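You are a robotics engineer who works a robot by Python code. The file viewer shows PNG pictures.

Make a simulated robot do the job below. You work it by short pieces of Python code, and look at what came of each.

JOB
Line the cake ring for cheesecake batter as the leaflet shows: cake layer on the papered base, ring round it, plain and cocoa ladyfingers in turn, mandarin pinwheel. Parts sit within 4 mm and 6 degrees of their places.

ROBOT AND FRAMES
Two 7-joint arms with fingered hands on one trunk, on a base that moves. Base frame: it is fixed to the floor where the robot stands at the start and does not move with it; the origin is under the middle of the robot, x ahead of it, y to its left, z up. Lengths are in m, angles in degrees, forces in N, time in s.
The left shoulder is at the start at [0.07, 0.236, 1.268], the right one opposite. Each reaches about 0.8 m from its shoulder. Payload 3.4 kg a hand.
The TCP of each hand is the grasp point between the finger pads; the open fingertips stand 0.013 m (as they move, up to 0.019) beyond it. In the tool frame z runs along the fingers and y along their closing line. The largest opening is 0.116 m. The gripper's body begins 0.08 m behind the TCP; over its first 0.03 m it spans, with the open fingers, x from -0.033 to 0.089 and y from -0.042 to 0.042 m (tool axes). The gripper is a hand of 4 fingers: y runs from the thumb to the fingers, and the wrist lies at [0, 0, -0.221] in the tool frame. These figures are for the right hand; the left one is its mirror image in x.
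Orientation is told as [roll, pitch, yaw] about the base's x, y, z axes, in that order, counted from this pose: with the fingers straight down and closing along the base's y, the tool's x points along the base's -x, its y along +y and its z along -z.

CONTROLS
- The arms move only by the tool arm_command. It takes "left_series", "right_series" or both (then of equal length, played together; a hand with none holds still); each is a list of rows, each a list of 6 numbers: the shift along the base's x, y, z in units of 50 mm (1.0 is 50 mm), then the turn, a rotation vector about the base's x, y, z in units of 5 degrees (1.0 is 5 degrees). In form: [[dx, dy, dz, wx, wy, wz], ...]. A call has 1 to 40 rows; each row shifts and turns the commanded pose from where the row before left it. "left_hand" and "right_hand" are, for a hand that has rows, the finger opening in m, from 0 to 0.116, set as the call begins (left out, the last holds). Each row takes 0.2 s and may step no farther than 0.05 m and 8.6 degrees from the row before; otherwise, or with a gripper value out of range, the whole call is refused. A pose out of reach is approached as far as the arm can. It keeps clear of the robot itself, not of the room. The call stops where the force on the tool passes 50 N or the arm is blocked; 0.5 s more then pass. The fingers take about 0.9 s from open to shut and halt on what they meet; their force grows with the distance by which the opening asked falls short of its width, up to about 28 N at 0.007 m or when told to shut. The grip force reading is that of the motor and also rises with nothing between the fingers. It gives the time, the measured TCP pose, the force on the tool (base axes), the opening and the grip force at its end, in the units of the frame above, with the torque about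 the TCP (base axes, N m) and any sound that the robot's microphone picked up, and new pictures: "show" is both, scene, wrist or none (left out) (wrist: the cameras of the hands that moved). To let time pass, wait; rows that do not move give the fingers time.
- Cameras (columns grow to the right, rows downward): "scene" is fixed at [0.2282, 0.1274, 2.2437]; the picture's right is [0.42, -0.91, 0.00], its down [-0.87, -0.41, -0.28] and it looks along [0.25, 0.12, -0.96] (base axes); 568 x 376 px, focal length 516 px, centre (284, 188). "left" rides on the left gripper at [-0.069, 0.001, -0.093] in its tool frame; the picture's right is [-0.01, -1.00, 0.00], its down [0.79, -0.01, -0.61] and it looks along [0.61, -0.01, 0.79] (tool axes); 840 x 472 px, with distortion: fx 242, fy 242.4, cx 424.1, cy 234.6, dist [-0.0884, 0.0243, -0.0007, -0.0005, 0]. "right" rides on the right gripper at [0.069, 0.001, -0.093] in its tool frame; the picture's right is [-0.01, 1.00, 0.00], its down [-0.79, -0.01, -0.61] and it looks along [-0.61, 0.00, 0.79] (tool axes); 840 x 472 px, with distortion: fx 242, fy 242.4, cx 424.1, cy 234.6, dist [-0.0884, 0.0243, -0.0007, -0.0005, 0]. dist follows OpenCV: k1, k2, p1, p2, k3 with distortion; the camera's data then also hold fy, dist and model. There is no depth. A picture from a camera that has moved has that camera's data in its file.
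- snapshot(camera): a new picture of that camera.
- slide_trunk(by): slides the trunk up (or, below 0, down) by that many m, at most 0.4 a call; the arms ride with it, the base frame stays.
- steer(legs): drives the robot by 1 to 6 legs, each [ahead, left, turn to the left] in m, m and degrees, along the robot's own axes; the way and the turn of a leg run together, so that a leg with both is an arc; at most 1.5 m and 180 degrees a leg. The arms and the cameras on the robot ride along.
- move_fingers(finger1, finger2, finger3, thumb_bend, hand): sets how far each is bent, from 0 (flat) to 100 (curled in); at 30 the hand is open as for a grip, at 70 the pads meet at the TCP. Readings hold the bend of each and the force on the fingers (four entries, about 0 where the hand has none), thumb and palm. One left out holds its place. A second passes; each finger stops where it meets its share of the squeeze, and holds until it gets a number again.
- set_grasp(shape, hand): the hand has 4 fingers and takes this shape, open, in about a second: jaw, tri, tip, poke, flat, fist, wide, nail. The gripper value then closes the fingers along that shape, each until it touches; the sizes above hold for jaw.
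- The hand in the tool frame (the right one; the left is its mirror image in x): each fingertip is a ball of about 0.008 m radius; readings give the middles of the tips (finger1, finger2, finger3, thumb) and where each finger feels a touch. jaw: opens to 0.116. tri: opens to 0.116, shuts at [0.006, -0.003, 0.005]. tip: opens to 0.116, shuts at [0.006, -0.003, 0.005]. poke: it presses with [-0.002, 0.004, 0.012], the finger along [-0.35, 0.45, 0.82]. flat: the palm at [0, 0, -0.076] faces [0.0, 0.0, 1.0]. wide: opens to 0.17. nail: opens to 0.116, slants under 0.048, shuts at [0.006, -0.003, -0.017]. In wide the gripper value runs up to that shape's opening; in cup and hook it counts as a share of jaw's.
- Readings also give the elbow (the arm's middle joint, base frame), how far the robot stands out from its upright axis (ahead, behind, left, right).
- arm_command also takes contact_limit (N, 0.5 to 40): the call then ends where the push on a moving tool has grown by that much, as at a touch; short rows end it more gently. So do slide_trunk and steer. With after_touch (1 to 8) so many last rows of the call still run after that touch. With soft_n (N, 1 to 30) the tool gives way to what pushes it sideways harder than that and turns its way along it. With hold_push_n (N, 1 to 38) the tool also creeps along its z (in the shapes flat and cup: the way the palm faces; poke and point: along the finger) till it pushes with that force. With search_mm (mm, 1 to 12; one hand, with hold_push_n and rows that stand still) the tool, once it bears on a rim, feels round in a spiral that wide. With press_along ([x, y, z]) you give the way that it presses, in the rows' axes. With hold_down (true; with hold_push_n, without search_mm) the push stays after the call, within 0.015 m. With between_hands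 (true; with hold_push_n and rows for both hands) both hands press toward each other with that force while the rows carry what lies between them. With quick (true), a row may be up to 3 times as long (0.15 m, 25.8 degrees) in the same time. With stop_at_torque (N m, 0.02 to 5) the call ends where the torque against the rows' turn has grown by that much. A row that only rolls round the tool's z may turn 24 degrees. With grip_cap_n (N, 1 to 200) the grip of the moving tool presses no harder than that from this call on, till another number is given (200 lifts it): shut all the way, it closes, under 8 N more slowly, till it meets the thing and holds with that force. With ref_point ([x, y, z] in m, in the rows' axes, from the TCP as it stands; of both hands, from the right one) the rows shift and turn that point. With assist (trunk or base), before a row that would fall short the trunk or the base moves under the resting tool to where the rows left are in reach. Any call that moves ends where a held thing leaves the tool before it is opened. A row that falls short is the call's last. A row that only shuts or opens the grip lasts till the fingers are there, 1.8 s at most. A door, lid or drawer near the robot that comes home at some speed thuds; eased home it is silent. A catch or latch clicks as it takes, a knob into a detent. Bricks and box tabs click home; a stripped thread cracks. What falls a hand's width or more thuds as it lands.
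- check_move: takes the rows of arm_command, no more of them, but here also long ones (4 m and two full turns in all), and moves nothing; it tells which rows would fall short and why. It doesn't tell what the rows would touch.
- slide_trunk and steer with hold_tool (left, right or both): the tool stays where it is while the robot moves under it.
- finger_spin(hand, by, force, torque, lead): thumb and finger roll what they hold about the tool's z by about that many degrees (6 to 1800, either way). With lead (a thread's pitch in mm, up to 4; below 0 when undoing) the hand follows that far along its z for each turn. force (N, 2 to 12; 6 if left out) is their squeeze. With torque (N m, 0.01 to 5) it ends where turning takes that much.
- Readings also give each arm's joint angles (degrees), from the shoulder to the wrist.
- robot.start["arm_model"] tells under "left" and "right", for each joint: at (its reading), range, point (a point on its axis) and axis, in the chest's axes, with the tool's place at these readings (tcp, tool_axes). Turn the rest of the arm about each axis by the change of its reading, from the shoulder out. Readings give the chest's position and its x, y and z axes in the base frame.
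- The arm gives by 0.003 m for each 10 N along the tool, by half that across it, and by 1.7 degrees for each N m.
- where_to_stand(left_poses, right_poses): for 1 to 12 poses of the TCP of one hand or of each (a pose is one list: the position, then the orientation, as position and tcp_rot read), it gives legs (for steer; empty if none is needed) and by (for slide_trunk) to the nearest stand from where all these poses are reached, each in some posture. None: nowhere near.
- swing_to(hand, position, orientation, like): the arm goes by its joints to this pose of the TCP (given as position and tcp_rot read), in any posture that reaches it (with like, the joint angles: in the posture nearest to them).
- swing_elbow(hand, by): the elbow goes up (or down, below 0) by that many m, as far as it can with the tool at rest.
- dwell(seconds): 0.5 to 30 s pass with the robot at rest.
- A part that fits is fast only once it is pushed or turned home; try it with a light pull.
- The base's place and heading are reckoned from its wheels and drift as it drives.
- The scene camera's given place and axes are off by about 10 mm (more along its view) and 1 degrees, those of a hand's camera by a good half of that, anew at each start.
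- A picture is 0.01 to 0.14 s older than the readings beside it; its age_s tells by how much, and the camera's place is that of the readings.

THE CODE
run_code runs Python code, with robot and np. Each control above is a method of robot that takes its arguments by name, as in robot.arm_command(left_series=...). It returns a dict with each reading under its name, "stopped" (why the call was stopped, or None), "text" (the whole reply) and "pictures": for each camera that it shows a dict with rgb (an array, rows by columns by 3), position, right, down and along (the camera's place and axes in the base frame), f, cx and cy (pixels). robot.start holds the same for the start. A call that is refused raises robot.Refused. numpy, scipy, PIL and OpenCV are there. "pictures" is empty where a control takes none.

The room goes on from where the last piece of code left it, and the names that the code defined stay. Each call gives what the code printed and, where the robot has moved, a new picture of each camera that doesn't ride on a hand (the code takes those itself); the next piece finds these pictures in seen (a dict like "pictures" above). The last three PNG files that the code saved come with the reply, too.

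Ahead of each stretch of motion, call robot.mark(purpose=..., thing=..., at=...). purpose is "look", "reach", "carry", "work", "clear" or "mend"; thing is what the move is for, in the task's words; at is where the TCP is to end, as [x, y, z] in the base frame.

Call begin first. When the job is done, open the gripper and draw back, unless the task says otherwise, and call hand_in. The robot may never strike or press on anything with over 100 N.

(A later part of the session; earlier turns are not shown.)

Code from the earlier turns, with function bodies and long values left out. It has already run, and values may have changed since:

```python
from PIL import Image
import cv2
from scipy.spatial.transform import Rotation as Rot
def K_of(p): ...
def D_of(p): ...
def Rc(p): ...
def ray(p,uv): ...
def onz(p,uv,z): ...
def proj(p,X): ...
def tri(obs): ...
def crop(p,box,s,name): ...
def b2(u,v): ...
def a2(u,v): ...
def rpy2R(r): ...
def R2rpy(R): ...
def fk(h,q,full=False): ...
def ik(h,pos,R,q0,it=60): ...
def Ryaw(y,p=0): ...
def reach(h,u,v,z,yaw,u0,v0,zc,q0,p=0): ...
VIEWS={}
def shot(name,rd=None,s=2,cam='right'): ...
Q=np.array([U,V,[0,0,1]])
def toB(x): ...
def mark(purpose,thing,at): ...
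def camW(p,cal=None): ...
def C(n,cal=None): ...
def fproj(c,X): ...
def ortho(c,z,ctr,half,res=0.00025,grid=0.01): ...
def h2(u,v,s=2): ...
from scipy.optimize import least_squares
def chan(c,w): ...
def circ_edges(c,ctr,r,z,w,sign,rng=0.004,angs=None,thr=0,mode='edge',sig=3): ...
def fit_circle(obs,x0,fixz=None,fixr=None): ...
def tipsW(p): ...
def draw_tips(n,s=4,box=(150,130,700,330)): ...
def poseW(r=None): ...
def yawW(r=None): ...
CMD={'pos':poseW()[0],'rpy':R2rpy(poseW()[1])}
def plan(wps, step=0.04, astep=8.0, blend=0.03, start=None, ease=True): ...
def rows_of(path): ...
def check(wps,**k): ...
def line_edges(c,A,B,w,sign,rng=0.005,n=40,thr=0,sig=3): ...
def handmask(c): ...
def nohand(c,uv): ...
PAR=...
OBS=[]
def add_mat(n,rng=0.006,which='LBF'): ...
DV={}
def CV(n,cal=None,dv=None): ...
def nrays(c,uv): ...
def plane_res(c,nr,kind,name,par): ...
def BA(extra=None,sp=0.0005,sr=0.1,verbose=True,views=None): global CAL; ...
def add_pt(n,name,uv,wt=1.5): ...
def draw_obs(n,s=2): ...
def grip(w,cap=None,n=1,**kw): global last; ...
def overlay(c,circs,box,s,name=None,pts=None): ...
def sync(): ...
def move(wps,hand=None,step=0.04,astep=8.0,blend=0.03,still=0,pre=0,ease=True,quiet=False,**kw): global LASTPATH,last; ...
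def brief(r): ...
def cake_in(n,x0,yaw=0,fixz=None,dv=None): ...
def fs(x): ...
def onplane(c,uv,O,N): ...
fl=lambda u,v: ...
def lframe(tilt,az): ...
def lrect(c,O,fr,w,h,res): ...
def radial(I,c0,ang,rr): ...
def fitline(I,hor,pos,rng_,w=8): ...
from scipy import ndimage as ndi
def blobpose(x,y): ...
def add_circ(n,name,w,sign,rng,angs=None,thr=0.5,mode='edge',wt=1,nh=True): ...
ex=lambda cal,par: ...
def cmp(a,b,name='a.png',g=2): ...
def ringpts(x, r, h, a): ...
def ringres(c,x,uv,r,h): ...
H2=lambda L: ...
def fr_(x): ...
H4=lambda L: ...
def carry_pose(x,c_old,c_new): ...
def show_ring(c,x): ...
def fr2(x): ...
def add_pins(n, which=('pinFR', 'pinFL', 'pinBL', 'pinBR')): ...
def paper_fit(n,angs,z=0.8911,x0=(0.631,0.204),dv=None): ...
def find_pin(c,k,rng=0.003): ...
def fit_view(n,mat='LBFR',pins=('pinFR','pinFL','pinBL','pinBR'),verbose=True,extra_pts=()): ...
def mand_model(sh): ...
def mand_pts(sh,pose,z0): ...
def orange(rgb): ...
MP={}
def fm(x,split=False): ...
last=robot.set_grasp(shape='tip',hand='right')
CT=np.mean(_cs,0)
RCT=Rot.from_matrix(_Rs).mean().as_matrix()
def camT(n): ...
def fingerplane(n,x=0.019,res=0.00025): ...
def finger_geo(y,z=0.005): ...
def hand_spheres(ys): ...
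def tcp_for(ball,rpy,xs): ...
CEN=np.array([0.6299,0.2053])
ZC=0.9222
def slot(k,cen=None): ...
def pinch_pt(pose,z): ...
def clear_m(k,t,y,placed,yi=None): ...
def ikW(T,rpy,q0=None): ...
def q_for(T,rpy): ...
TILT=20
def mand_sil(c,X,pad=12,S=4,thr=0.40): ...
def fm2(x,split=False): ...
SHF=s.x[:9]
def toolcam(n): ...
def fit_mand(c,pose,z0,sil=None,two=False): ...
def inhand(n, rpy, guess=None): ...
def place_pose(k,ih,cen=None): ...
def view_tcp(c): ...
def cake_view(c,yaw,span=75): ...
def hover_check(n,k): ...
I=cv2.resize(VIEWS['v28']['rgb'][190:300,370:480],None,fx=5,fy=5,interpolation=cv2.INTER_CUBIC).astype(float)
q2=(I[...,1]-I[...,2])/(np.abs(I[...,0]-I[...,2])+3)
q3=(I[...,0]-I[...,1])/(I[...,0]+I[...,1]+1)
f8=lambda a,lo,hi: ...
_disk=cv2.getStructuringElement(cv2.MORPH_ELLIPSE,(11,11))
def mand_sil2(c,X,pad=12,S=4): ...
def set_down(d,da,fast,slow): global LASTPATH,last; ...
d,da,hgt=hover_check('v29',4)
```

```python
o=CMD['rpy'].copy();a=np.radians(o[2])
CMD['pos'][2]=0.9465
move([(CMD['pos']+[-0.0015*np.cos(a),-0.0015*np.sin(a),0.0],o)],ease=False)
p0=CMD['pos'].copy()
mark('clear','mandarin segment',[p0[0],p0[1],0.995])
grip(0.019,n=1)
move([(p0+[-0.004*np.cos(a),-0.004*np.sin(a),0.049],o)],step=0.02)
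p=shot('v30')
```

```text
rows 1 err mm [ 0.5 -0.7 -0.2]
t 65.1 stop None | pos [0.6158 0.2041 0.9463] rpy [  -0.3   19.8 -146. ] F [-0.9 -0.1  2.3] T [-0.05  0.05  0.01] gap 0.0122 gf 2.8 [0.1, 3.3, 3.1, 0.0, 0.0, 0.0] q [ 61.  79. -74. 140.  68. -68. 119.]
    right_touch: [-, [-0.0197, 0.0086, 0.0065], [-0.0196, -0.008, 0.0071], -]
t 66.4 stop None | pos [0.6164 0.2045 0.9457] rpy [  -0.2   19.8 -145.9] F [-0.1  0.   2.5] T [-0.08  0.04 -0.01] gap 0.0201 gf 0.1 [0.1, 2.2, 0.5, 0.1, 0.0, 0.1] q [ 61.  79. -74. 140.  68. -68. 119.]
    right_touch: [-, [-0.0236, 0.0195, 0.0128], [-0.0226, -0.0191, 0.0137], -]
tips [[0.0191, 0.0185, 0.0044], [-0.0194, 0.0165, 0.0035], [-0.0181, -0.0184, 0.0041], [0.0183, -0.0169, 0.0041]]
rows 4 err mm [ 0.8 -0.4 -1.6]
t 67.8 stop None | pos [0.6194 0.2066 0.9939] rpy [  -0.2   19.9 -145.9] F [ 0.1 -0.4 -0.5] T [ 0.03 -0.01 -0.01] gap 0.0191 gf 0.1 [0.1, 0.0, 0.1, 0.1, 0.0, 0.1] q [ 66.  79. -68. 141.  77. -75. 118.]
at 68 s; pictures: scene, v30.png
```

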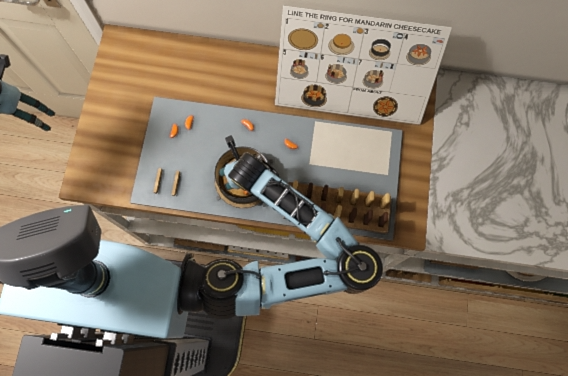

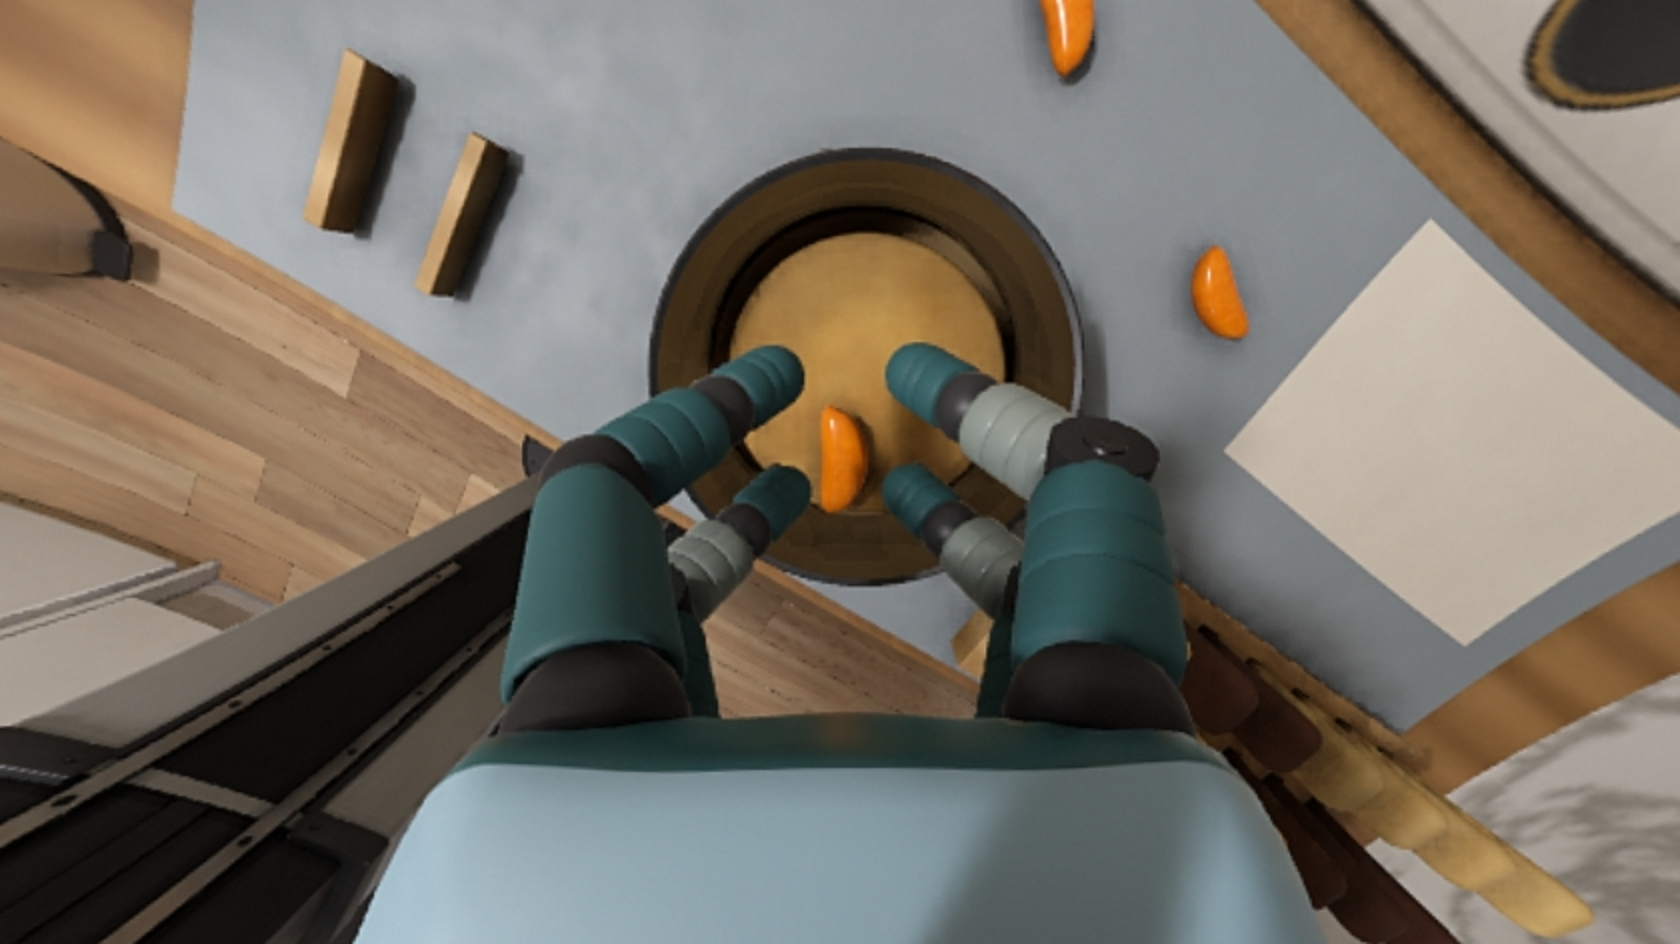

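```python
PAR['cake2']=np.array([0.6297,0.2053,0.0549,0.9222]);PAR['ring2']=np.array([0.6299,0.206,0.0735,0.9529])
OBS[:]=[o for o in OBS if o[0] not in('v24','v8','v12','v14','v15','v16')]
for n in ['v28','v29','v30']: DV[n]=np.zeros(6);add_mat(n,0.005)
def add_top(n,yaw,span=75):
    c=CV(n);r,r2,uv,uv2=cake_view(c,yaw,span)
    OBS[:]=[o for o in OBS if not(o[0]==n and o[2] in('cake2','ring2'))];OBS.append((n,'circ','cake2',uv,0.8));OBS.append((n,'circ','ring2',uv2,0.8))
for n,y in [('v22',0),('v28',-146),('v29',-146),('v30',-146)]: add_top(n,y)
add_circ('v22','cake2',[1,0,-1],-1,0.002,np.arange(0,360,4),thr=0.4,wt=0.8,nh=False)
add_pt('v22','pinFR',h2(662,147));add_pt('v22','pinFL',h2(1004,140));add_pt('v25','pinBL',h2(455,35))
PAR['papC']=np.array([0.7075,0.0315,0.888]);PAR['papD']=np.array([0.832,0.0325,0.888])
for n,k,uv in [('v1','papC',(388,331)),('v2','papC',(325,365)),('v11','papC',(1124,247)),('v28','papC',(1304,466)),('v30','papC',(1224,451)),('v1','papD',(465,466)),('v11','papD',(1055,487)),('v24','papD',(872,588)),('v28','papD',(1627,158)),('v30','papD',(1431,219))]: add_pt(n,k,h2(*uv),wt=1.0)
ex=lambda cal,par:[(par['mat'][4]-0.8908)/0.001,(par['cake2'][3]-0.9254)/0.001,(par['mat'][3]-par['mat'][2]+0.32)/0.001]+[(par[k][2]-par['pinFL'][2])/0.0003 for k in('pinFR','pinBL','pinBR')]+list((par['disc'][:2]-par['paper'][:2])/0.0002)+list((par['ringT'][:2]-par['ringB'][:2])/0.0002)+[(par['ringB'][3]-par['mat'][4]-0.0005)/0.0005,(par['cake2'][2]-par['cake'][2])/0.0002,(par['ring2'][2]-par['ringT'][2])/0.0002]+[(par[k][2]-par['mat'][4]-0.0003)/0.0005 for k in('papC','papD')]
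import time;t0=time.time();BA(ex,sp=0.0007,sr=0.08);print(time.time()-t0)
```

```text
CAL deg [-0.12  0.25  0.24] mm [  0.1   4.2 -11.2] sd [0.04 0.05 0.07] [0.3 0.4 0.7]
v1 [-0.01  0.    0.  ] [0.1 0.2 0.3]
v11 [0.04 0.02 0.04] [-0.4  0.1  0.2]
v2 [0.03 0.03 0.06] [-0.5  0.1  0.6]
v22 [ 0.03 -0.04 -0.03] [ 0.3  1.1 -1. ]
v24 [ 0.   -0.01  0.02] [0.6 0.1 0. ]
v25 [-0.01 -0.01  0.  ] [ 0.3 -0.4 -0.4]
v28 [ 0.02  0.01 -0.02] [-1.3  0.2  0.1]
v29 [0.06 0.03 0.08] [ 0.3 -0.4  0.8]
v3 [ 0.01 -0.01  0.03] [ 0.1 -0.   1.1]
v30 [ 0.    0.   -0.08] [ 0.5  1.1 -0. ]
v4 [ 0.    0.03 -0.03] [ 0.3 -0.6 -0.5]
v6 [-0.1  -0.03  0.02] [-0.2 -1.2 -0.1]
v7 [ 0.05 -0.03 -0.04] [ 0.2 -0.3 -0.6]
v9 [ 0.02  0.02 -0.01] [-0.4  0.1 -0.3]
cake [0.5903 0.4128 0.055  0.9322] sd mm [0.4 0.3 0.1 0.8]
paper [0.6304 0.2028 0.0806 0.8946] sd mm [0.3 0.3 0.1 0.7]
mat [0.0001 0.5027 0.8397 0.5205 0.891 ] sd mm [1.5 0.3 0.3 0.3 0.7]
pinFR [0.5669 0.1395 0.8948] sd mm [0.3 0.4 0.8]
pinFL [0.5669 0.2664 0.8948] sd mm [0.3 0.3 0.8]
pinBL [0.6924 0.2664 0.8949] sd mm [0.4 0.4 0.8]
pinBR [0.6932 0.1398 0.8949] sd mm [0.4 0.4 0.8]
disc [0.6304 0.2031 0.0673 0.9006] sd mm [0.4 0.3 0.2 0.9]
cake2 [0.6295 0.2057 0.0549 0.9252] sd mm [0.3 0.3 0.1 0.7]
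ringT [ 0.7277 -0.0842  0.0734  0.9526] sd mm [0.5 0.4 0.1 0.8]
ringB [ 0.7278 -0.0843  0.0698  0.8916] sd mm [0.6 0.4 0.3 0.8]
ring2 [0.6299 0.2064 0.0734 0.9563] sd mm [0.3 0.3 0.1 0.7]
papC [0.7007 0.0324 0.8915] sd mm [0.5 0.4 0.8]
papD [0.8302 0.033  0.8919] sd mm [0.5 0.6 0.8]
[('v1', 'pinFR', 1, 0.27), ('v2', 'pinFR', 1, 0.14), ('v1', 'pinFL', 1, 0.25), ('v2', 'pinFL', 1, 0.08), ('v3', 'pinFL', 1, 0.47), ('v1', 'pinBL', 1, 0.12), ('v2', 'pinBL', 1, 0.43), ('v3', 'pinBL', 1, 0.35), ('v1', 'pinBR', 1, 0.31), ('v2', 'pinBR', 1, 0.42), ('v1', 'cake', 78, 0.1), ('v1', 'paper', 83, 0.32), ('v1', 'matL', 40, 0.21), ('v1', 'matB', 25, 0.2), ('v2', 'cake', 61, 0.07), ('v2', 'paper', 90, 0.38), ('v2', 'matL', 39, 0.18), ('v2', 'matB', 31, 0.12), ('v3', 'cake', 70, 0.08), ('v3', 'paper', 81, 0.2), ('v3', 'matL', 36, 0.16), ('v3', 'matB', 10, 0.17), ('v3', 'matF', 15, 0.17), ('v4', 'cake', 43, 0.14), ('v4', 'matL', 34, 0.07), ('v4', 'matB', 10, 0.1), ('v4', 'matF', 7, 0.17), ('v6', 'pinFR', 1, 0.1), ('v6', 'pinFL', 1, 0.15), ('v6', 'paper', 74, 0.99), ('v6', 'matL', 25, 0.13), ('v6', 'matB', 21, 0.13), ('v7', 'pinFR', 1, 0.28), ('v7', 'pinFL', 1, 0.08), ('v7', 'paper', 71, 1.33), ('v7', 'matL', 19, 0.18), ('v6', 'disc', 42, 0.25), ('v7', 'disc', 41, 0.38), ('v11', 'matB', 21, 0.16), ('v11', 'matR', 25, 0.09), ('v11', 'pinBR', 1, 0.17), ('v11', 'paper', 54, 0.7), ('v9', 'paper', 80, 0.62), ('v9', 'matL', 23, 0.06), ('v9', 'matB', 26, 0.29), ('v11', 'ringT', 90, 0.25), ('v11', 'ringB', 50, 0.17), ('v1', 'ringT', 22, 0.22), ('v2', 'ringT', 22, 0.43), ('v9', 'ringT', 15, 0.59), ('v22', 'matL', 34, 0.13), ('v22', 'matB', 22, 0.3), ('v22', 'matR', 22, 0.06), ('v28', 'matB', 4, 0.06), ('v28', 'matF', 15, 0.11), ('v29', 'matF', 13, 0.28), ('v30', 'matL', 10, 0.05), ('v30', 'matB', 9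, 0.12), ('v30', 'matF', 18, 0.18), ('v22', 'ring2', 67, 0.38), ('v28', 'cake2', 60, 0.31), ('v28', 'ring2', 76, 0.13), ('v29', 'cake2', 60, 0.27), ('v29', 'ring2', 76, 0.15), ('v30', 'cake2', 60, 0.29), ('v30', 'ring2', 76, 0.2), ('v22', 'cake2', 88, 0.17), ('v22', 'pinFR', 1, 0.04), ('v22', 'pinFL', 1, 0.2), ('v25', 'pinBL', 1, 0.03), ('v1', 'papC', 1, 0.08), ('v2', 'papC', 1, 0.38), ('v11', 'papC', 1, 0.15), ('v28', 'papC', 1, 0.43), ('v30', 'papC', 1, 0.08), ('v1', 'papD', 1, 0.3), ('v11', 'papD', 1, 0.33), ('v24', 'papD', 1, 0.36), ('v28', 'papD', 1, 0.05), ('v30', 'papD', 1, 0.14)]
21.594921827316284
at 68 s; pictures: none, as the robot has not moved
```

```python
_cs=[];_Rs=[]
for n,p in VIEWS.items():
    c=C(n);Rt=Q@p['R'];_cs.append(Rt.T@(c['position']-Q@p['tcp']));_Rs.append(Rt.T@Rc(c))
CT=np.mean(_cs,0);RCT=Rot.from_matrix(_Rs).mean().as_matrix();print(CT)
ZM=0.891;ZC=0.9252;ZRIM=0.958;CEN=np.array([0.6297,0.2057])
def cake_view(c,yaw,span=75):
    ck=np.array([CEN[0],CEN[1],0.0549,ZC]);rt=np.array([CEN[0],CEN[1]+0.0007,0.0734,0.9563])
    for g in (0.004,0.002):
        uv=circ_edges(c,ck[:2],ck[2],ck[3],[1,0,-1],-1,g,yaw+180+np.arange(-span,span,2.5),thr=0.4);r=fit_circle([(c,uv)],ck,fixr=0.0549);ck=r[0]
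        uv2=circ_edges(c,rt[:2],rt[2],rt[3],[1,1,1],1,g,yaw+180+np.arange(-95,95,2.5),thr=0.6);r2=fit_circle([(c,uv2)],rt,fixr=0.0734);rt=r2[0]
    return r,r2,uv,uv2
def inhand(n,rpy=None):
    c=camT(n);Rt=rpy2R([0,TILT,0]);c['position']=Rt@CT;R=Rt@RCT;c.update(right=R[:,0],down=R[:,1],along=R[:,2])
    b=Rt@np.array([-0.019,0,0.005]);x,e,o,s_=fit_mand(c,np.array([b[0],-0.001,0.]),-0.0206,two=True);return x,e,o,b
def hover_check(n,k,save='a.png'):
    c=CV(n);T,Rt=view_tcp(c);rp=R2rpy(Rt);r,r2,uv,uv2=cake_view(c,rp[2])
    ih,e,o_,b=inhand(n,None);Rz=Rot.from_euler('z',rp[2],degrees=True).as_matrix()[:2,:2]
    pose=np.r_[T[:2]+Rz@ih[:2],np.radians(rp[2])+ih[2]];cen=r2[0][:2]+(CEN-PAR['ring2'][:2]);zc=r2[0][3]+ZC-PAR['ring2'][3]
    s_=slot(k,cen);d=s_[:2]-pose[:2];da=(np.degrees(s_[2]-pose[2])+180)%360-180
    print('view tcp',T,rp.round(1),'cake',r[0],round(r[1],2),'ring',r2[0],round(r2[1],2));print('in hand',((ih[:2]-b[:2])*1000).round(1),round(np.degrees(ih[2]),1),e,o_,'| to go mm',(d*1000).round(1),'deg',round(da,1),'height over cake mm',round((T[2]-0.0206-zc)*1000,1))
    im=cv2.resize((255*(c['rgb']/255.)**0.7).astype(np.uint8),None,fx=3,fy=3,interpolation=cv2.INTER_CUBIC)
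    h=cv2.convexHull(((fproj(c,mand_pts(SHF,pose,T[2]-0.0206))+.5)*3-.5).astype(np.int32));cv2.polylines(im,[h],True,(0,255,255),1)
    for j in range(5):
        h=cv2.convexHull(((fproj(c,mand_pts(SHF,slot(j,cen),zc))+.5)*3-.5).astype(np.int32));cv2.polylines(im,[h],True,(0,0,255),1)
    if save: Image.fromarray(im[60:990,840:1800]).save(save)
    return d,da,T[2]-0.0206-zc
def placed_check(n,slots):
    c=CV(n);T,Rt=view_tcp(c);r,r2,uv,uv2=cake_view(c,R2rpy(Rt)[2]);cen=r2[0][:2]+(CEN-PAR['ring2'][:2]);zc=r2[0][3]+ZC-PAR['ring2'][3]
    for k in slots:
        s_=slot(k,cen);f=fit_mand(c,s_,zc,two=True)
        if f is None: print(k,'not seen');continue
        x,e,o_,_=f;a=np.array([np.cos(s_[2]),np.sin(s_[2])]);d=x[:2]-s_[:2]
        print('slot',k,'off along/across mm',round(d@a*1000,1),round(d@[-a[1],a[0]]*1000,1),'deg',round(np.degrees(x[2]-s_[2]),1),'fit',e,o_)
placed_check('v30',[4])
for k,vs in [('m5',['v30','v28']),('m1',['v2','v3']),('m2',['v1','v2']),('m3',['v24','v25'])]:
    xs=[fit_mand(CV(n),MP[k],ZM)[0] for n in vs];print(k,[(x[:2],round(np.degrees(x[2]),1)) for x in xs],MP[k][:2],np.degrees(MP[k][2]));MP[k]=np.mean(xs+[MP[k]],0)
NV=[30]
def nshot(s=0):
    NV[0]+=1;n='v%d'%NV[0];shot(n,s=s);return n
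def m_reach(k,yaw):
    m=MP[k];rpy=np.array([0,TILT,yaw]);T=tcp_for(pinch_pt(m,ZM+0.0094),rpy,-1);p0=CMD['pos'].copy()
    wp=[([T[0],T[1],0.995],rpy),(T+[0,0,0.014],rpy)]
    txt=robot.check_move(right_series=rows_of(plan(wp,blend=0.05)))['text'].split('\n')[0];print(txt);assert txt.startswith('every')
    mark('reach','mandarin segment',T);move(wp,hand=0.026,blend=0.05)
    n=nshot();c=CV(n);x,e,o_,_=fit_mand(c,m,ZM);Tv,Rt=view_tcp(c);rp=R2rpy(Rt);ball=Tv+Rt@[-0.019,0,0.005]
    d=pinch_pt(x,ZM+0.0094)-ball;da=(np.degrees(x[2])-rp[2]+180)%360-180;d[2]=(d[2]+(0.9116-poseW()[0][2]))/2
    print('mandarin',x[:2],round(np.degrees(x[2]),1),e,o_,'to go mm',(d*1000).round(1),'deg',round(da,1));return d,da,n
d,da,n=m_reach('m1',np.degrees(MP['m1'][2])-360)
Image.fromarray(VIEWS[n]['rgb']).save('a.png')
```

```text
[ 0.0725  0.0009 -0.104 ]
slot 4 off along/across mm 3.0 0.5 deg -0.8 fit 0.26 0.76
m5 [(array([0.7483, 0.0925]), np.float64(64.9)), (array([0.7485, 0.0922]), np.float64(65.1))] [0.7485 0.0924] 63.629958118887146
m1 [(array([0.7408, 0.4224]), np.float64(175.9)), (array([0.7412, 0.4224]), np.float64(175.4))] [0.7402 0.4228] 175.75092100399127
m2 [(array([0.7736, 0.3866]), np.float64(-4.9)), (array([0.7737, 0.3864]), np.float64(-4.6))] [0.7733 0.3868] -4.667358048767424
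m3 [(array([0.7914, 0.2201]), np.float64(-126.3)), (array([0.7901, 0.2202]), np.float64(-126.4))] [0.791  0.2199] -126.2345999202861
every row is in reach
rows 9 err mm [-0.2 -2.6 -0.6]
t 70.9 stop None | pos [0.7566 0.4177 0.925 ] rpy [ -0.5  19.9 175.5] F [ 0.1 -0.1  0. ] T [ 0.    0.   -0.03] gap 0.0246 gf 0.0 [0.0, 0.0, 0.0, 0.1, 0.0, 0.0] q [ 71.  14. -82.  88.  52. -88. 168.]
mandarin [0.74   0.4236] 175.0 0.26 -0.55 to go mm [ -0.2   1.4 -13.3] deg -0.6
at 71 s; pictures: scene, a.png
```

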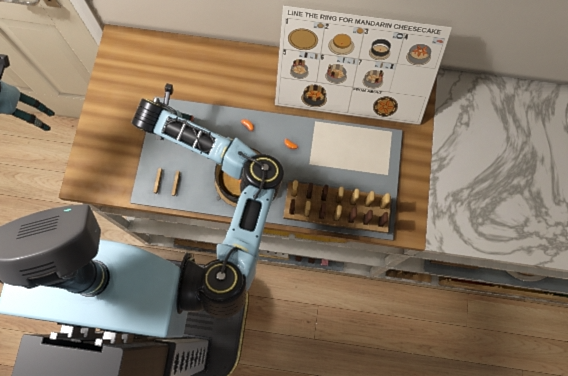

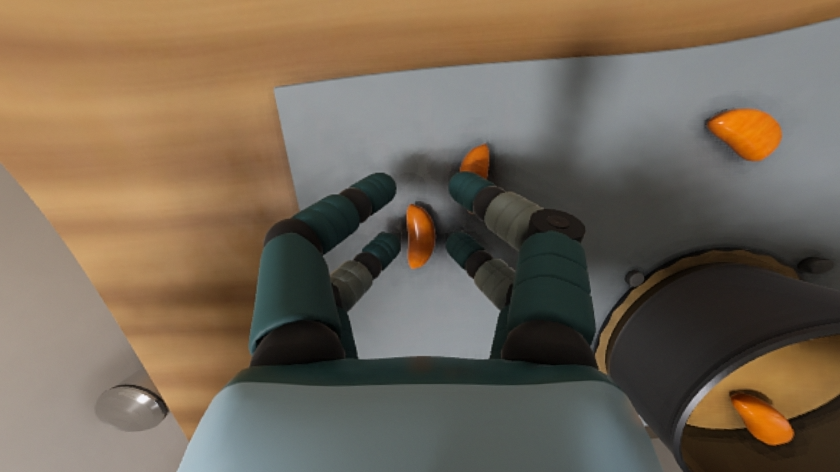

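```python
def show_top(n,name='a.png',res=0.00015,zoff=0.006,ret=False):
    c=CV(n);im,tp=ortho(c,ZC+zoff,CEN,0.075,res);im=(255*(im/255.)**0.7).astype(np.uint8)
    for j in range(5):
        X=mand_pts(SHF,slot(j),ZC);Y=onz(c,fproj(c,X),ZC+zoff);h=cv2.convexHull(np.array([tp(*y[:2]) for y in Y]).round().astype(np.int32));cv2.polylines(im,[h],True,(0,0,255),1)
    a=np.radians(np.arange(0,360,3))
    for x in (PAR['cake2'],PAR['ring2']):
        for y in onz(c,fproj(c,np.c_[x[0]+x[2]*np.cos(a),x[1]+x[2]*np.sin(a),x[3]+0*a]),ZC+zoff): cv2.circle(im,tuple(int(round(q)) for q in tp(*y[:2])),1,(255,0,0),-1)
    if ret: return im
    Image.fromarray(im).save(name)
c=CV('v30');print(cake_view(c,-146)[:2]);print(fit_mand(c,slot(4),ZC,two=True)[:3],slot(4))
Image.fromarray(np.hstack([show_top('v30',ret=True,res=0.00018),show_top('v29',ret=True,res=0.00018)])).save('a.png')
```

```text
((array([0.6295, 0.2058, 0.0549, 0.9252]), np.float64(0.19784105878636535), 60), (array([0.6306, 0.2078, 0.0734, 0.9523]), np.float64(0.3631225898672111), 76))
(array([ 0.5991,  0.1964, -2.5858]), 0.25, np.float64(0.34)) [ 0.5997  0.1966 -2.5709]
at 71 s; pictures: a.png
```

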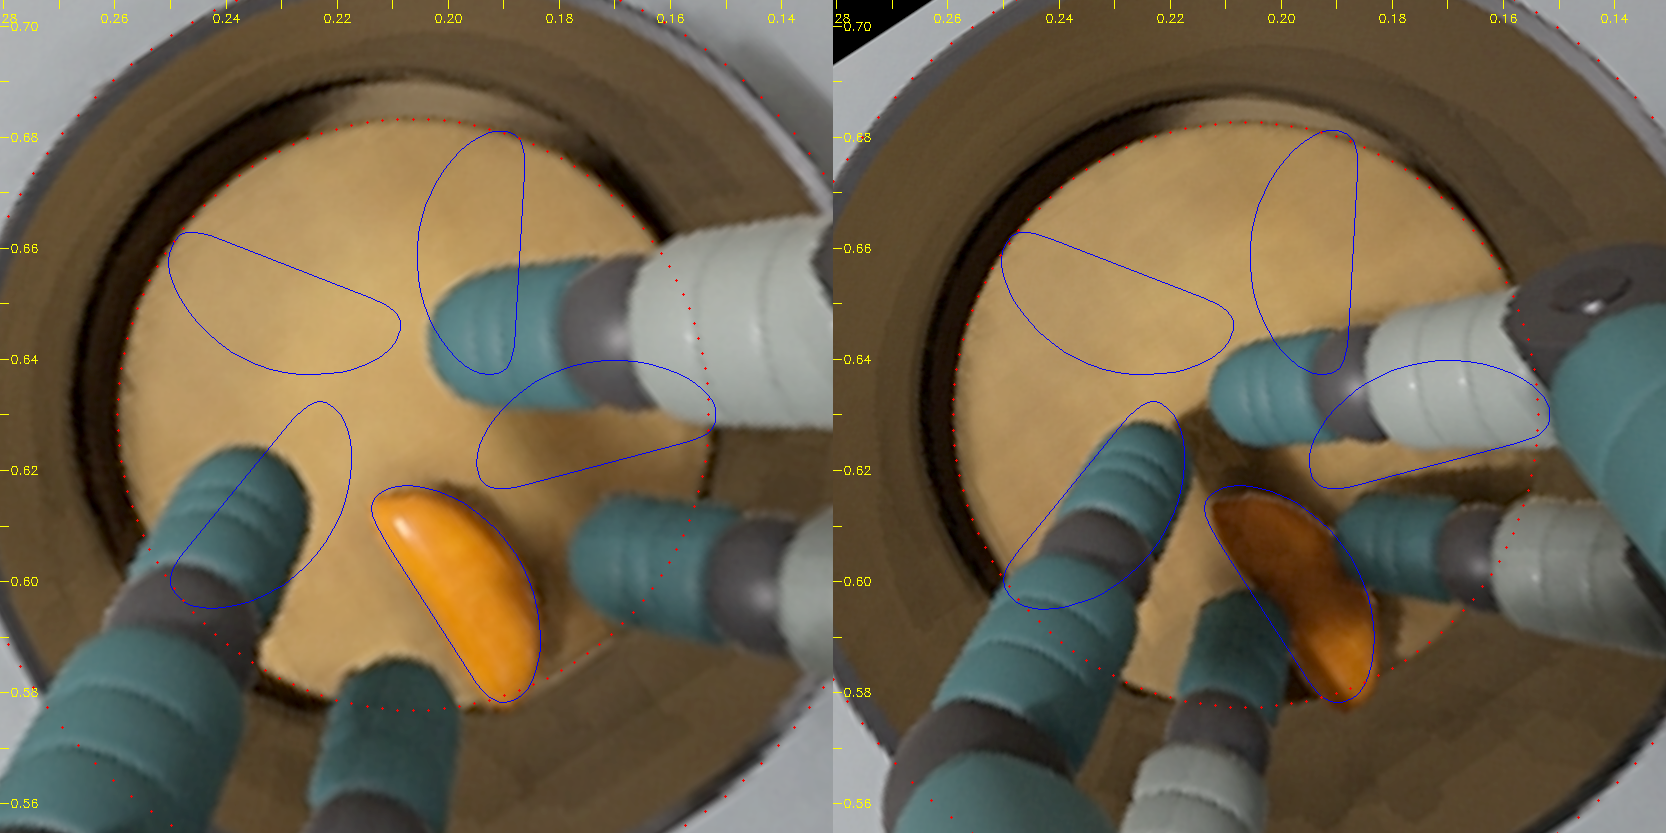

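```python
def view_offset(c,yaw,span=75,verbose=True):
    off=np.zeros(3)
    for g in (0.003,0.0015):
        ck=PAR['cake2']+[off[0],off[1],0,off[2]];rt=PAR['ring2']+[off[0],off[1],0,off[2]]
        uv=circ_edges(c,ck[:2],ck[2],ck[3],[1,0,-1],-1,g,yaw+180+np.arange(-span,span,2.5),thr=0.4)
        uv2=circ_edges(c,rt[:2],rt[2],rt[3],[1,1,1],1,g,yaw+180+np.arange(-95,95,2.5),thr=0.6)
        def f(o):
            return np.r_[np.concatenate([(np.linalg.norm(onz(c,u_,x[3]+o[2])[:,:2]-x[:2]-o[:2],axis=1)-x[2])*1000 for u_,x in [(uv,PAR['cake2']),(uv2,PAR['ring2'])] if len(u_)]),o/0.0008*0.3]
        s=least_squares(f,off,loss='cauchy',f_scale=0.25,x_scale=0.001);off=s.x
    if verbose: print('view offset mm',(off*1000).round(1),'res',round(float(np.median(np.abs(s.fun))),2),len(uv),len(uv2))
    return off
def align(n,**k):
    DV[n]=np.zeros(6);c=CV(n);off=view_offset(c,R2rpy(view_tcp(c)[1])[2],**k);DV[n][3:]=-off;return CV(n)
def hover_check(n,k):
    c=align(n);T,Rt=view_tcp(c);rp=R2rpy(Rt)
    ih,e,o_,b=inhand(n,None);Rz=Rot.from_euler('z',rp[2],degrees=True).as_matrix()[:2,:2]
    pose=np.r_[T[:2]+Rz@ih[:2],np.radians(rp[2])+ih[2]]
    s_=slot(k);d=s_[:2]-pose[:2];da=(np.degrees(s_[2]-pose[2])+180)%360-180
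    print('in hand',((ih[:2]-b[:2])*1000).round(1),round(np.degrees(ih[2]),1),e,o_,'| to go mm',(d*1000).round(1),'deg',round(da,1),'height over cake mm',round((T[2]-0.0206-ZC)*1000,1))
    return d,da,T[2]-0.0206-ZC
def placed_check(n,slots):
    c=align(n)
    for k in slots:
        s_=slot(k);f=fit_mand(c,s_,ZC,two=True)
        if f is None: print(k,'not seen');continue
        x,e,o_,_=f;a=np.array([np.cos(s_[2]),np.sin(s_[2])]);d=x[:2]-s_[:2]
        print('slot',k,'off along/across mm',round(d@a*1000,1),round(d@[-a[1],a[0]]*1000,1),'deg',round(np.degrees(x[2]-s_[2]),1),'fit',e,o_)
placed_check('v30',[4])
def shifted(d,da,xs=-1):
    o=CMD['rpy']+[0,0,da];ball=CMD['pos']+rpy2R(CMD['rpy'])@[xs*0.019,0,0.005];return tcp_for(ball+d,o,xs),o
def m_pick_carry(d,da,k):
    T,o=shifted(d+[0,0,0.0003],da)
    move([(T+[0,0,0.005],o),(T,o)],step=0.005,blend=0.003)
    if (Q@last['right_force'])[2]>4: print('pressing!')
    grip(0.008,cap=3,n=2)
    n=nshot();ih,e,o_,b=inhand(n);print('in hand',((ih[:2]-b[:2])*1000).round(1),round(np.degrees(ih[2]),1),e,o_)
    ff=last['right_finger forces'];assert ff[1]>1 and ff[2]>1 and e<0.7
    xy,yw=place_pose(k,ih);o2=np.array([0,TILT,yw]);p0=CMD['pos'].copy();Z=ZC+0.0206
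    mark('carry','mandarin segment',[xy[0],xy[1],Z])
    wp=[([p0[0],p0[1],0.998],CMD['rpy']),([xy[0],xy[1],0.998],o2),([xy[0],xy[1],Z+0.017],o2)]
    txt=robot.check_move(right_series=rows_of(plan(wp,step=0.03,blend=[0.025,0.012])))['text'].split('\n')[0];print(txt);assert txt.startswith('every')
    move(wp,step=0.03,blend=[0.025,0.012])
    n=nshot();r=hover_check(n,k);Image.fromarray(VIEWS[n]['rgb'][:360,200:640]).resize((1100,900),Image.BICUBIC).save('a.png');return r
d,da,hgt=m_pick_carry(d,da,0)
```

```text
view offset mm [-0.5 -1.2  0.1] res 0.16 60 74
slot 4 off along/across mm 0.4 -0.2 deg -0.8 fit 0.25 0.33
rows 4 err mm [ 1.3 -1.5 -1.2]
t 72.2 stop None | pos [0.7578 0.4199 0.9114] rpy [ -0.5  19.7 175. ] F [ 0.5 -0.5  1.4] T [-0.02 -0.01 -0.01] gap 0.0246 gf 0.1 [0.0, 0.5, 0.0, 0.0, 0.0, 0.1] q [ 70.  13. -82.  87.  51. -87. 168.]
    right_touch: [-, [-0.0229, 0.0232, 0.0132], -, -]
t 73.1 stop None | pos [0.7578 0.4202 0.9114] rpy [ -0.6  19.7 175.1] F [-0.  -0.8  0.5] T [-0.   -0.01  0.  ] gap 0.013 gf 2.8 [0.0, 2.7, 2.4, 0.0, 0.0, 0.0] q [ 70.  13. -82.  87.  51. -87. 168.]
    right_touch: [-, [-0.0204, 0.0084, 0.0062], [-0.0197, -0.0091, 0.0069], -]
tips [[0.0188, 0.0108, 0.0033], [-0.0191, 0.0138, 0.005], [-0.0191, -0.0149, 0.0052], [0.0184, -0.0131, 0.0045]]
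in hand [ 0.7 -1.4] -0.2 0.28 -1.01
every row is in reach
rows 19 err mm [-1.  -0.5 -1.3]
t 78.3 stop None | pos [0.6251 0.1905 0.9615] rpy [ -0.6  19.8 -75.6] F [ 0.5 -0.1 -0.2] T [-0.01 -0.02  0.  ] gap 0.0131 gf 3.3 [0.0, 2.2, 2.0, 0.0, 0.0, 0.1] q [ 65.  72. -69. 119.  99. -81.  30.]
    right_touch: [-, [-0.0203, 0.0076, 0.0059], [-0.0196, -0.0079, 0.0065], -]
view offset mm [ 0.2 -2.  -0.5] res 0.12 60 76
in hand [ 0.3 -1. ] -0.6 0.98 0.33 | to go mm [ 1.1 -1.5] deg 0.8 height over cake mm 16.3
at 78 s; pictures: scene, a.png
```

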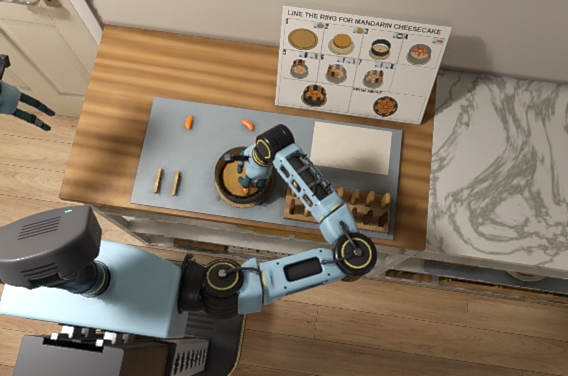

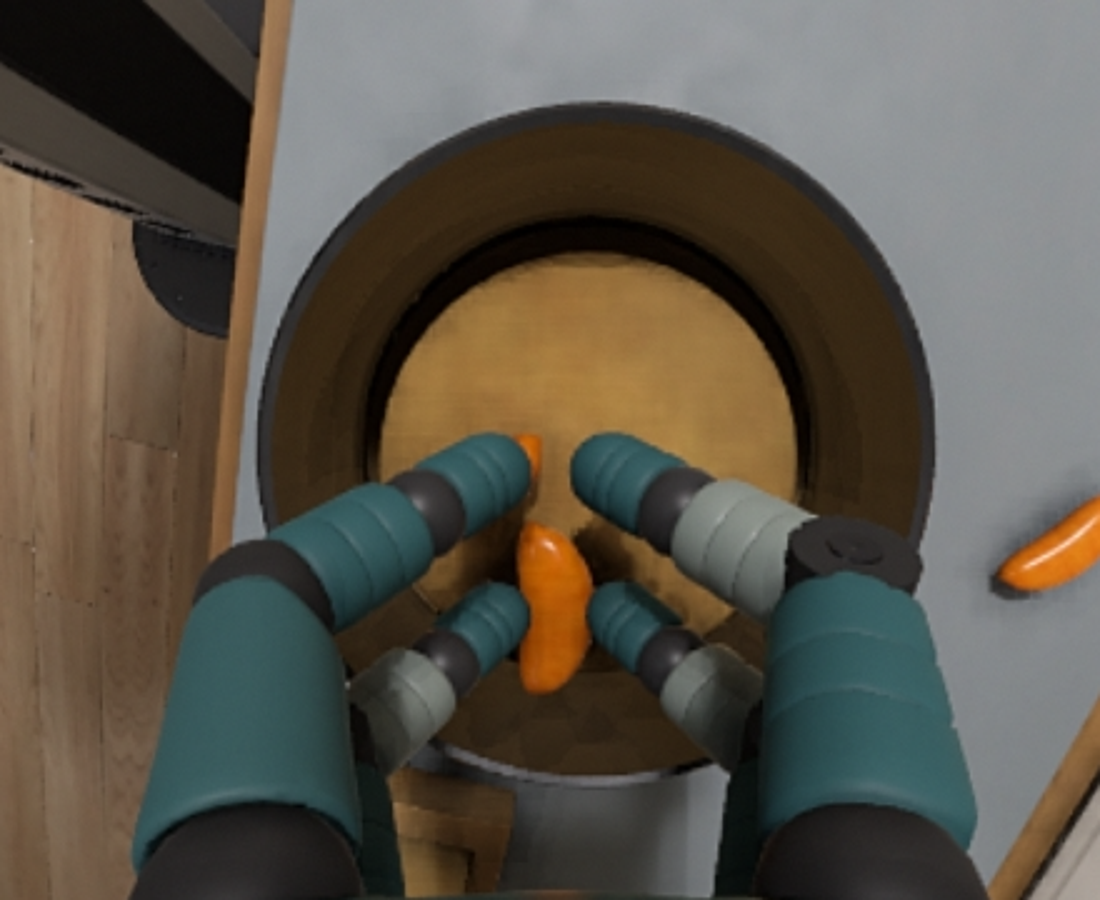

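```python
def m_place(d,da,hgt,k,placed):
    T,o=shifted(np.r_[d,-hgt+0.0005],da)
    move([(T+[0,0,0.006],o),(T,o)],step=0.005,blend=0.003)
    n=nshot();d2,da2,h2_=hover_check(n,k)
    if np.abs(d2).max()>0.0018 or abs(da2)>2.5 or h2_>0.002:
        print('NOT RELEASED');Image.fromarray(VIEWS[n]['rgb'][:360,200:640]).resize((1100,900),Image.BICUBIC).save('a.png');return d2,da2,h2_
    m_release(k,placed)
def m_release(k,placed):
    o=CMD['rpy'].copy();a=np.radians(o[2]);p0=CMD['pos'].copy()
    mark('clear','mandarin segment',[p0[0],p0[1],0.995])
    grip(0.0185,n=1)
    move([(p0+[0,0,0.014],o),([p0[0]-0.004*np.cos(a),p0[1]-0.004*np.sin(a),0.995],o)],step=0.02,blend=0.006)
    n=nshot();placed_check(n,placed);show_top(n)
m_place(d,da,hgt,0,[0])
```

```text
rows 5 err mm [-0.7  1.7  0.4]
t 79.7 stop None | pos [0.6263 0.191  0.9474] rpy [ -0.3  19.9 -74.5] F [0.2 0.2 2.7] T [-0.02  0.03 -0.03] gap 0.0133 gf 2.6 [0.1, 2.9, 3.0, 0.0, 0.1, 0.0] q [ 63.  72. -70. 118.  98. -79.  28.]
    right_touch: [-, [-0.0197, 0.0071, 0.0056], [-0.0207, -0.0078, 0.0068], -]
view offset mm [ 0.6  0.3 -0.6] res 0.1 60 76
in hand [ 0.5 -1.6] 0.7 0.71 0.17 | to go mm [0.4 0.2] deg -1.4 height over cake mm 1.4
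t 80.5 stop None | pos [0.626  0.1909 0.9465] rpy [ -0.3  19.9 -74.5] F [-0.1 -0.4  1.2] T [-0.02 -0.02  0.  ] gap 0.0187 gf 0.1 [0.0, 0.3, 0.0, 0.1, 0.0, 0.0] q [ 63.  72. -70. 118.  98. -79.  28.]
    right_touch: [-, [-0.0231, 0.0179, 0.0142], -, -]
tips [[0.0193, 0.0164, 0.0046], [-0.0189, 0.0176, 0.0039], [-0.0193, -0.0171, 0.0046], [0.0181, -0.0165, 0.0047]]
rows 4 err mm [-0.4 -0.3 -0.3]
t 81.9 stop None | pos [0.6254 0.193  0.9947] rpy [ -0.3  19.9 -74.5] F [-0.5 -0.8  0. ] T [-0.02 -0.04  0.  ] gap 0.0189 gf 0.1 [0.1, 0.0, 0.1, 0.1, 0.1, 0.1] q [ 67.  72. -66. 120. 102. -85.  31.]
view offset mm [ 0.2 -1.1  0.3] res 0.15 60 76
slot 0 off along/across mm 1.2 -0.1 deg -0.7 fit 0.37 0.76
at 82 s; pictures: scene, a.png
```

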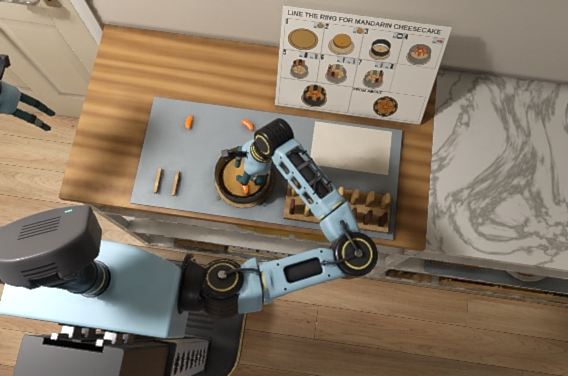

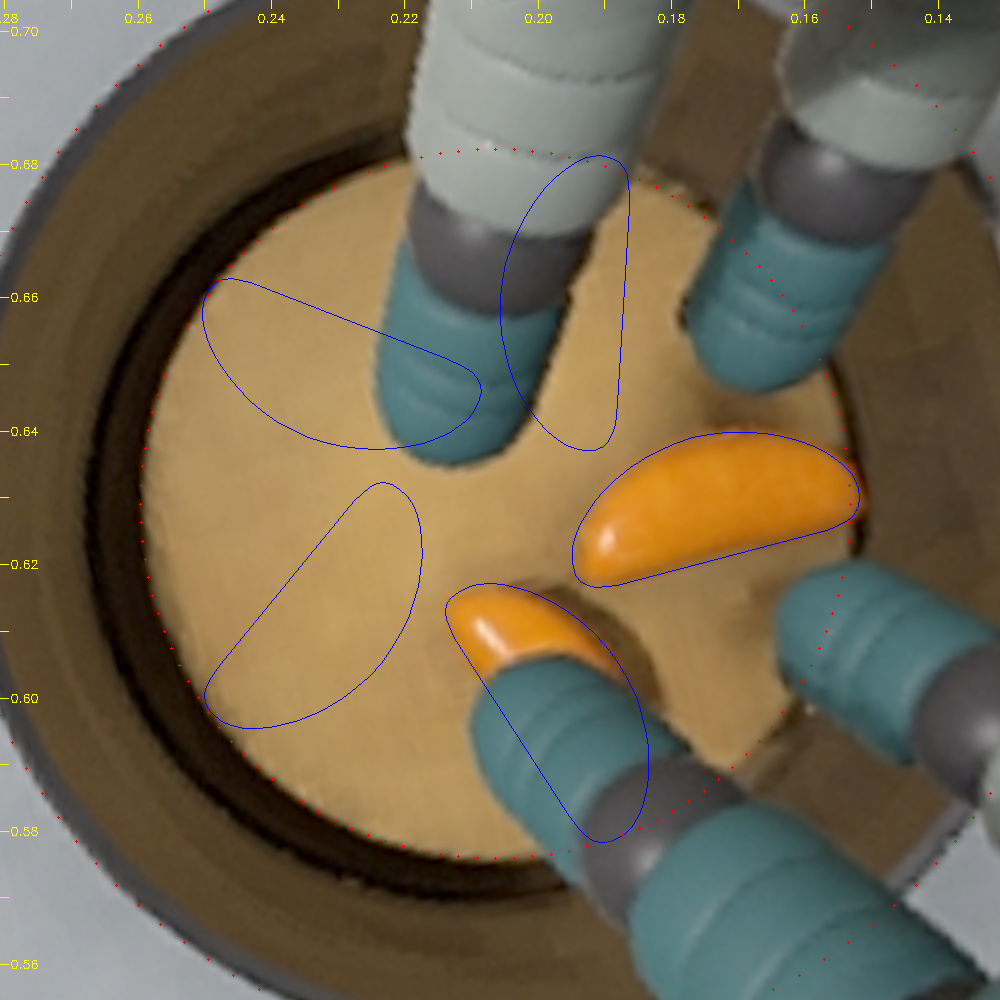

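```python
def m_place(d,da,hgt,k,placed):
    a=slot(k)[2];bias=-0.0006*np.array([np.cos(a),np.sin(a)])
    T,o=shifted(np.r_[d+bias,-hgt+0.0013],da)
    move([(T+[0,0,0.006],o),(T,o)],step=0.005,blend=0.003)
    n=nshot();d2,da2,h2_=hover_check(n,k)
    if np.abs(d2+bias).max()>0.0018 or abs(da2)>2.8 or h2_>0.003:
        print('NOT RELEASED');Image.fromarray(VIEWS[n]['rgb'][:360,200:640]).resize((1100,900),Image.BICUBIC).save('a.png');return d2,da2,h2_
    m_release(k,placed)
d,da,n=m_reach('m3',np.degrees(MP['m3'][2]))
assert np.abs(d[:2]).max()<0.004 and abs(da)<4
d,da,hgt=m_pick_carry(d,da,1)
```

```text
every row is in reach
rows 9 err mm [ 0.5  1.3 -0.2]
t 84.3 stop None | pos [0.8018 0.2337 0.9254] rpy [  -0.7   19.8 -126.6] F [ 0.1 -0.9 -1.1] T [-0.01 -0.01  0.  ] gap 0.0266 gf 0.1 [0.0, 0.0, 0.1, 0.1, 0.0, 0.1] q [ 67.  45. -72.  88.  79. -72.  76.]
mandarin [0.7905 0.2192] -127.4 0.24 -0.48 to go mm [ -0.1  -2.2 -13.1] deg -0.7
rows 4 err mm [ 1.2  0.6 -0.8]
t 85.5 stop None | pos [0.8026 0.2307 0.912 ] rpy [  -0.7   19.7 -127.1] F [-0.1  0.7  0.5] T [ 0.03 -0.01 -0.01] gap 0.0266 gf 0.1 [0.0, 0.1, 0.0, 0.1, 0.1, 0.0] q [ 66.  45. -72.  87.  79. -70.  75.]
t 86.9 stop None | pos [0.8025 0.2307 0.9121] rpy [  -0.6   19.9 -127.1] F [0.2 0.3 0.5] T [-0.02 -0.02  0.  ] gap 0.0116 gf 3.1 [0.1, 2.7, 2.3, 0.1, 0.0, 0.0] q [ 66.  45. -72.  87.  79. -70.  75.]
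    right_touch: [-, [-0.0193, 0.0077, 0.006], [-0.0195, -0.0092, 0.0075], -]
tips [[0.0193, 0.0099, 0.003], [-0.0191, 0.0135, 0.0047], [-0.0194, -0.0152, 0.0043], [0.0186, -0.0101, 0.0033]]
in hand [-0.1 -1.6] 0.3 0.24 -1.13
every row is in reach
rows 20 err mm [ 0.1 -1.2 -0.7]
t 91.4 stop None | pos [0.6436 0.1968 0.9621] rpy [-0.3 19.9 -3.8] F [-0.2 -0.9  0.4] T [-0.01  0.    0.01] gap 0.0113 gf 2.9 [0.0, 2.2, 2.1, 0.0, 0.0, 0.0] q [  74.   50.  -77.  101.   96. -104.  -35.]
    right_touch: [-, [-0.0192, 0.0078, 0.006], [-0.0191, -0.0087, 0.0068], -]
view offset mm [ 0.9 -1.3 -0.9] res 0.12 59 76
in hand [-0.5 -1.6] 1.6 0.34 -0.62 | to go mm [ 1.  -0.4] deg -1.0 height over cake mm 16.4
at 91 s; pictures: scene, a.png
```

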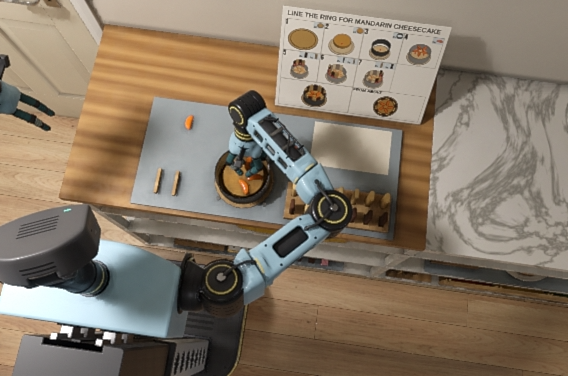

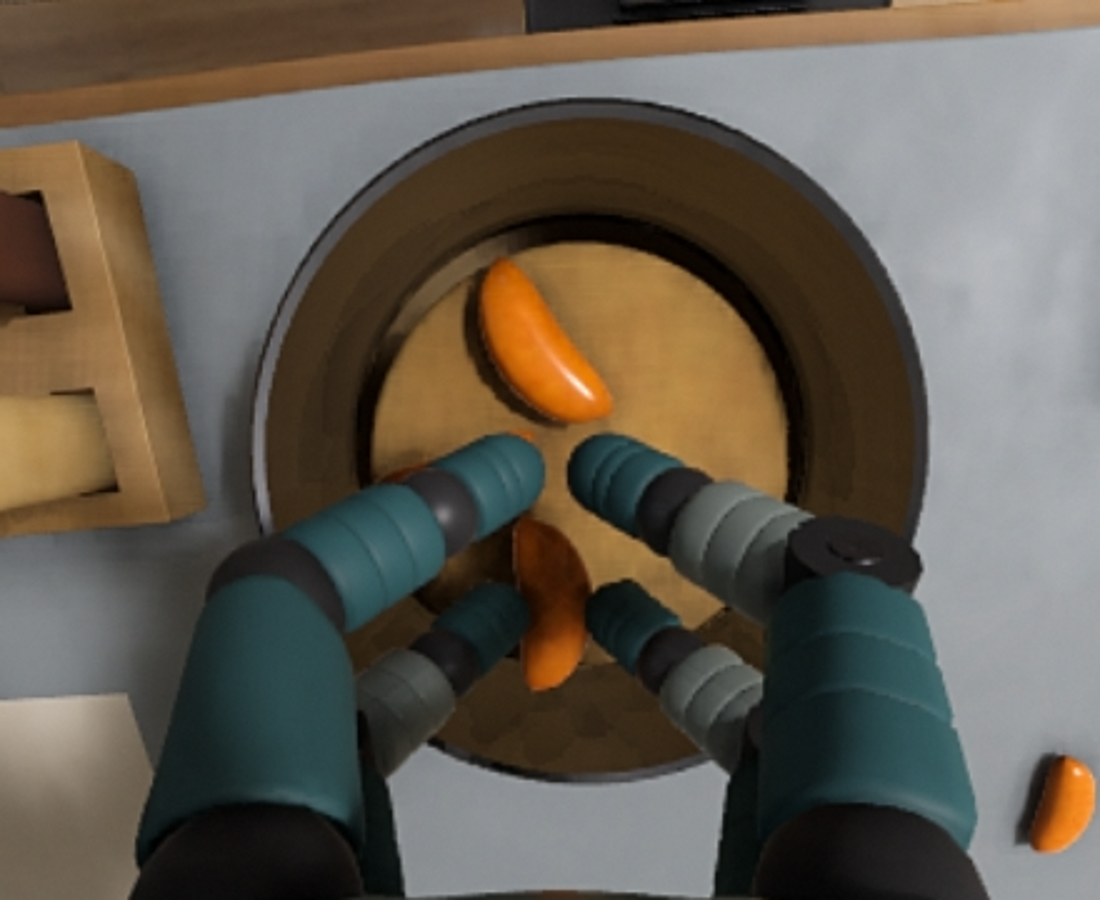

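```python
print(m_place(d,da*0.6,hgt,1,[4,1]))
m=MP['m2'];rpy=np.array([0,TILT,np.degrees(m[2])]);T=tcp_for(pinch_pt(m,ZM+0.0094),rpy,-1)
check([([T[0],T[1],0.995],rpy),(T,rpy)],blend=0.05);print(q_for(T,rpy))
```

```text
rows 5 err mm [ 0.6 -0.8 -0.6]
t 93.0 stop None | pos [0.6445 0.1971 0.9471] rpy [-0.2 20.1 -4.3] F [0.6 0.5 1. ] T [0.01 0.02 0.01] gap 0.0113 gf 3.1 [0.0, 2.5, 2.5, 0.0, 0.0, 0.0] q [  72.   50.  -78.  100.   94. -102.  -35.]
    right_touch: [-, [-0.018, 0.0081, 0.0067], [-0.019, -0.0091, 0.0068], -]
view offset mm [-0.  -1.1 -0.6] res 0.12 59 76
in hand [-0.  -0.7] 4.1 1.04 0.05 | to go mm [ 0.  -0.8] deg -3.0 height over cake mm 2.0
NOT RELEASED
(array([ 0.    , -0.0008]), np.float64(-2.9666221519327394), np.float64(0.0019784504981135154))
every row is in reach
right fingertips at the last pose, as now bent (base frame): [[0.59, 0.599, 0.914], [0.623, 0.61, 0.899], [0.629, 0.582, 0.899], [0.595, 0.579, 0.914]]
(array([ 80.,  -8., -90.,  25.,  97., -97., -52.]), np.float64(0.0))
at 93 s; pictures: scene, a.png
```

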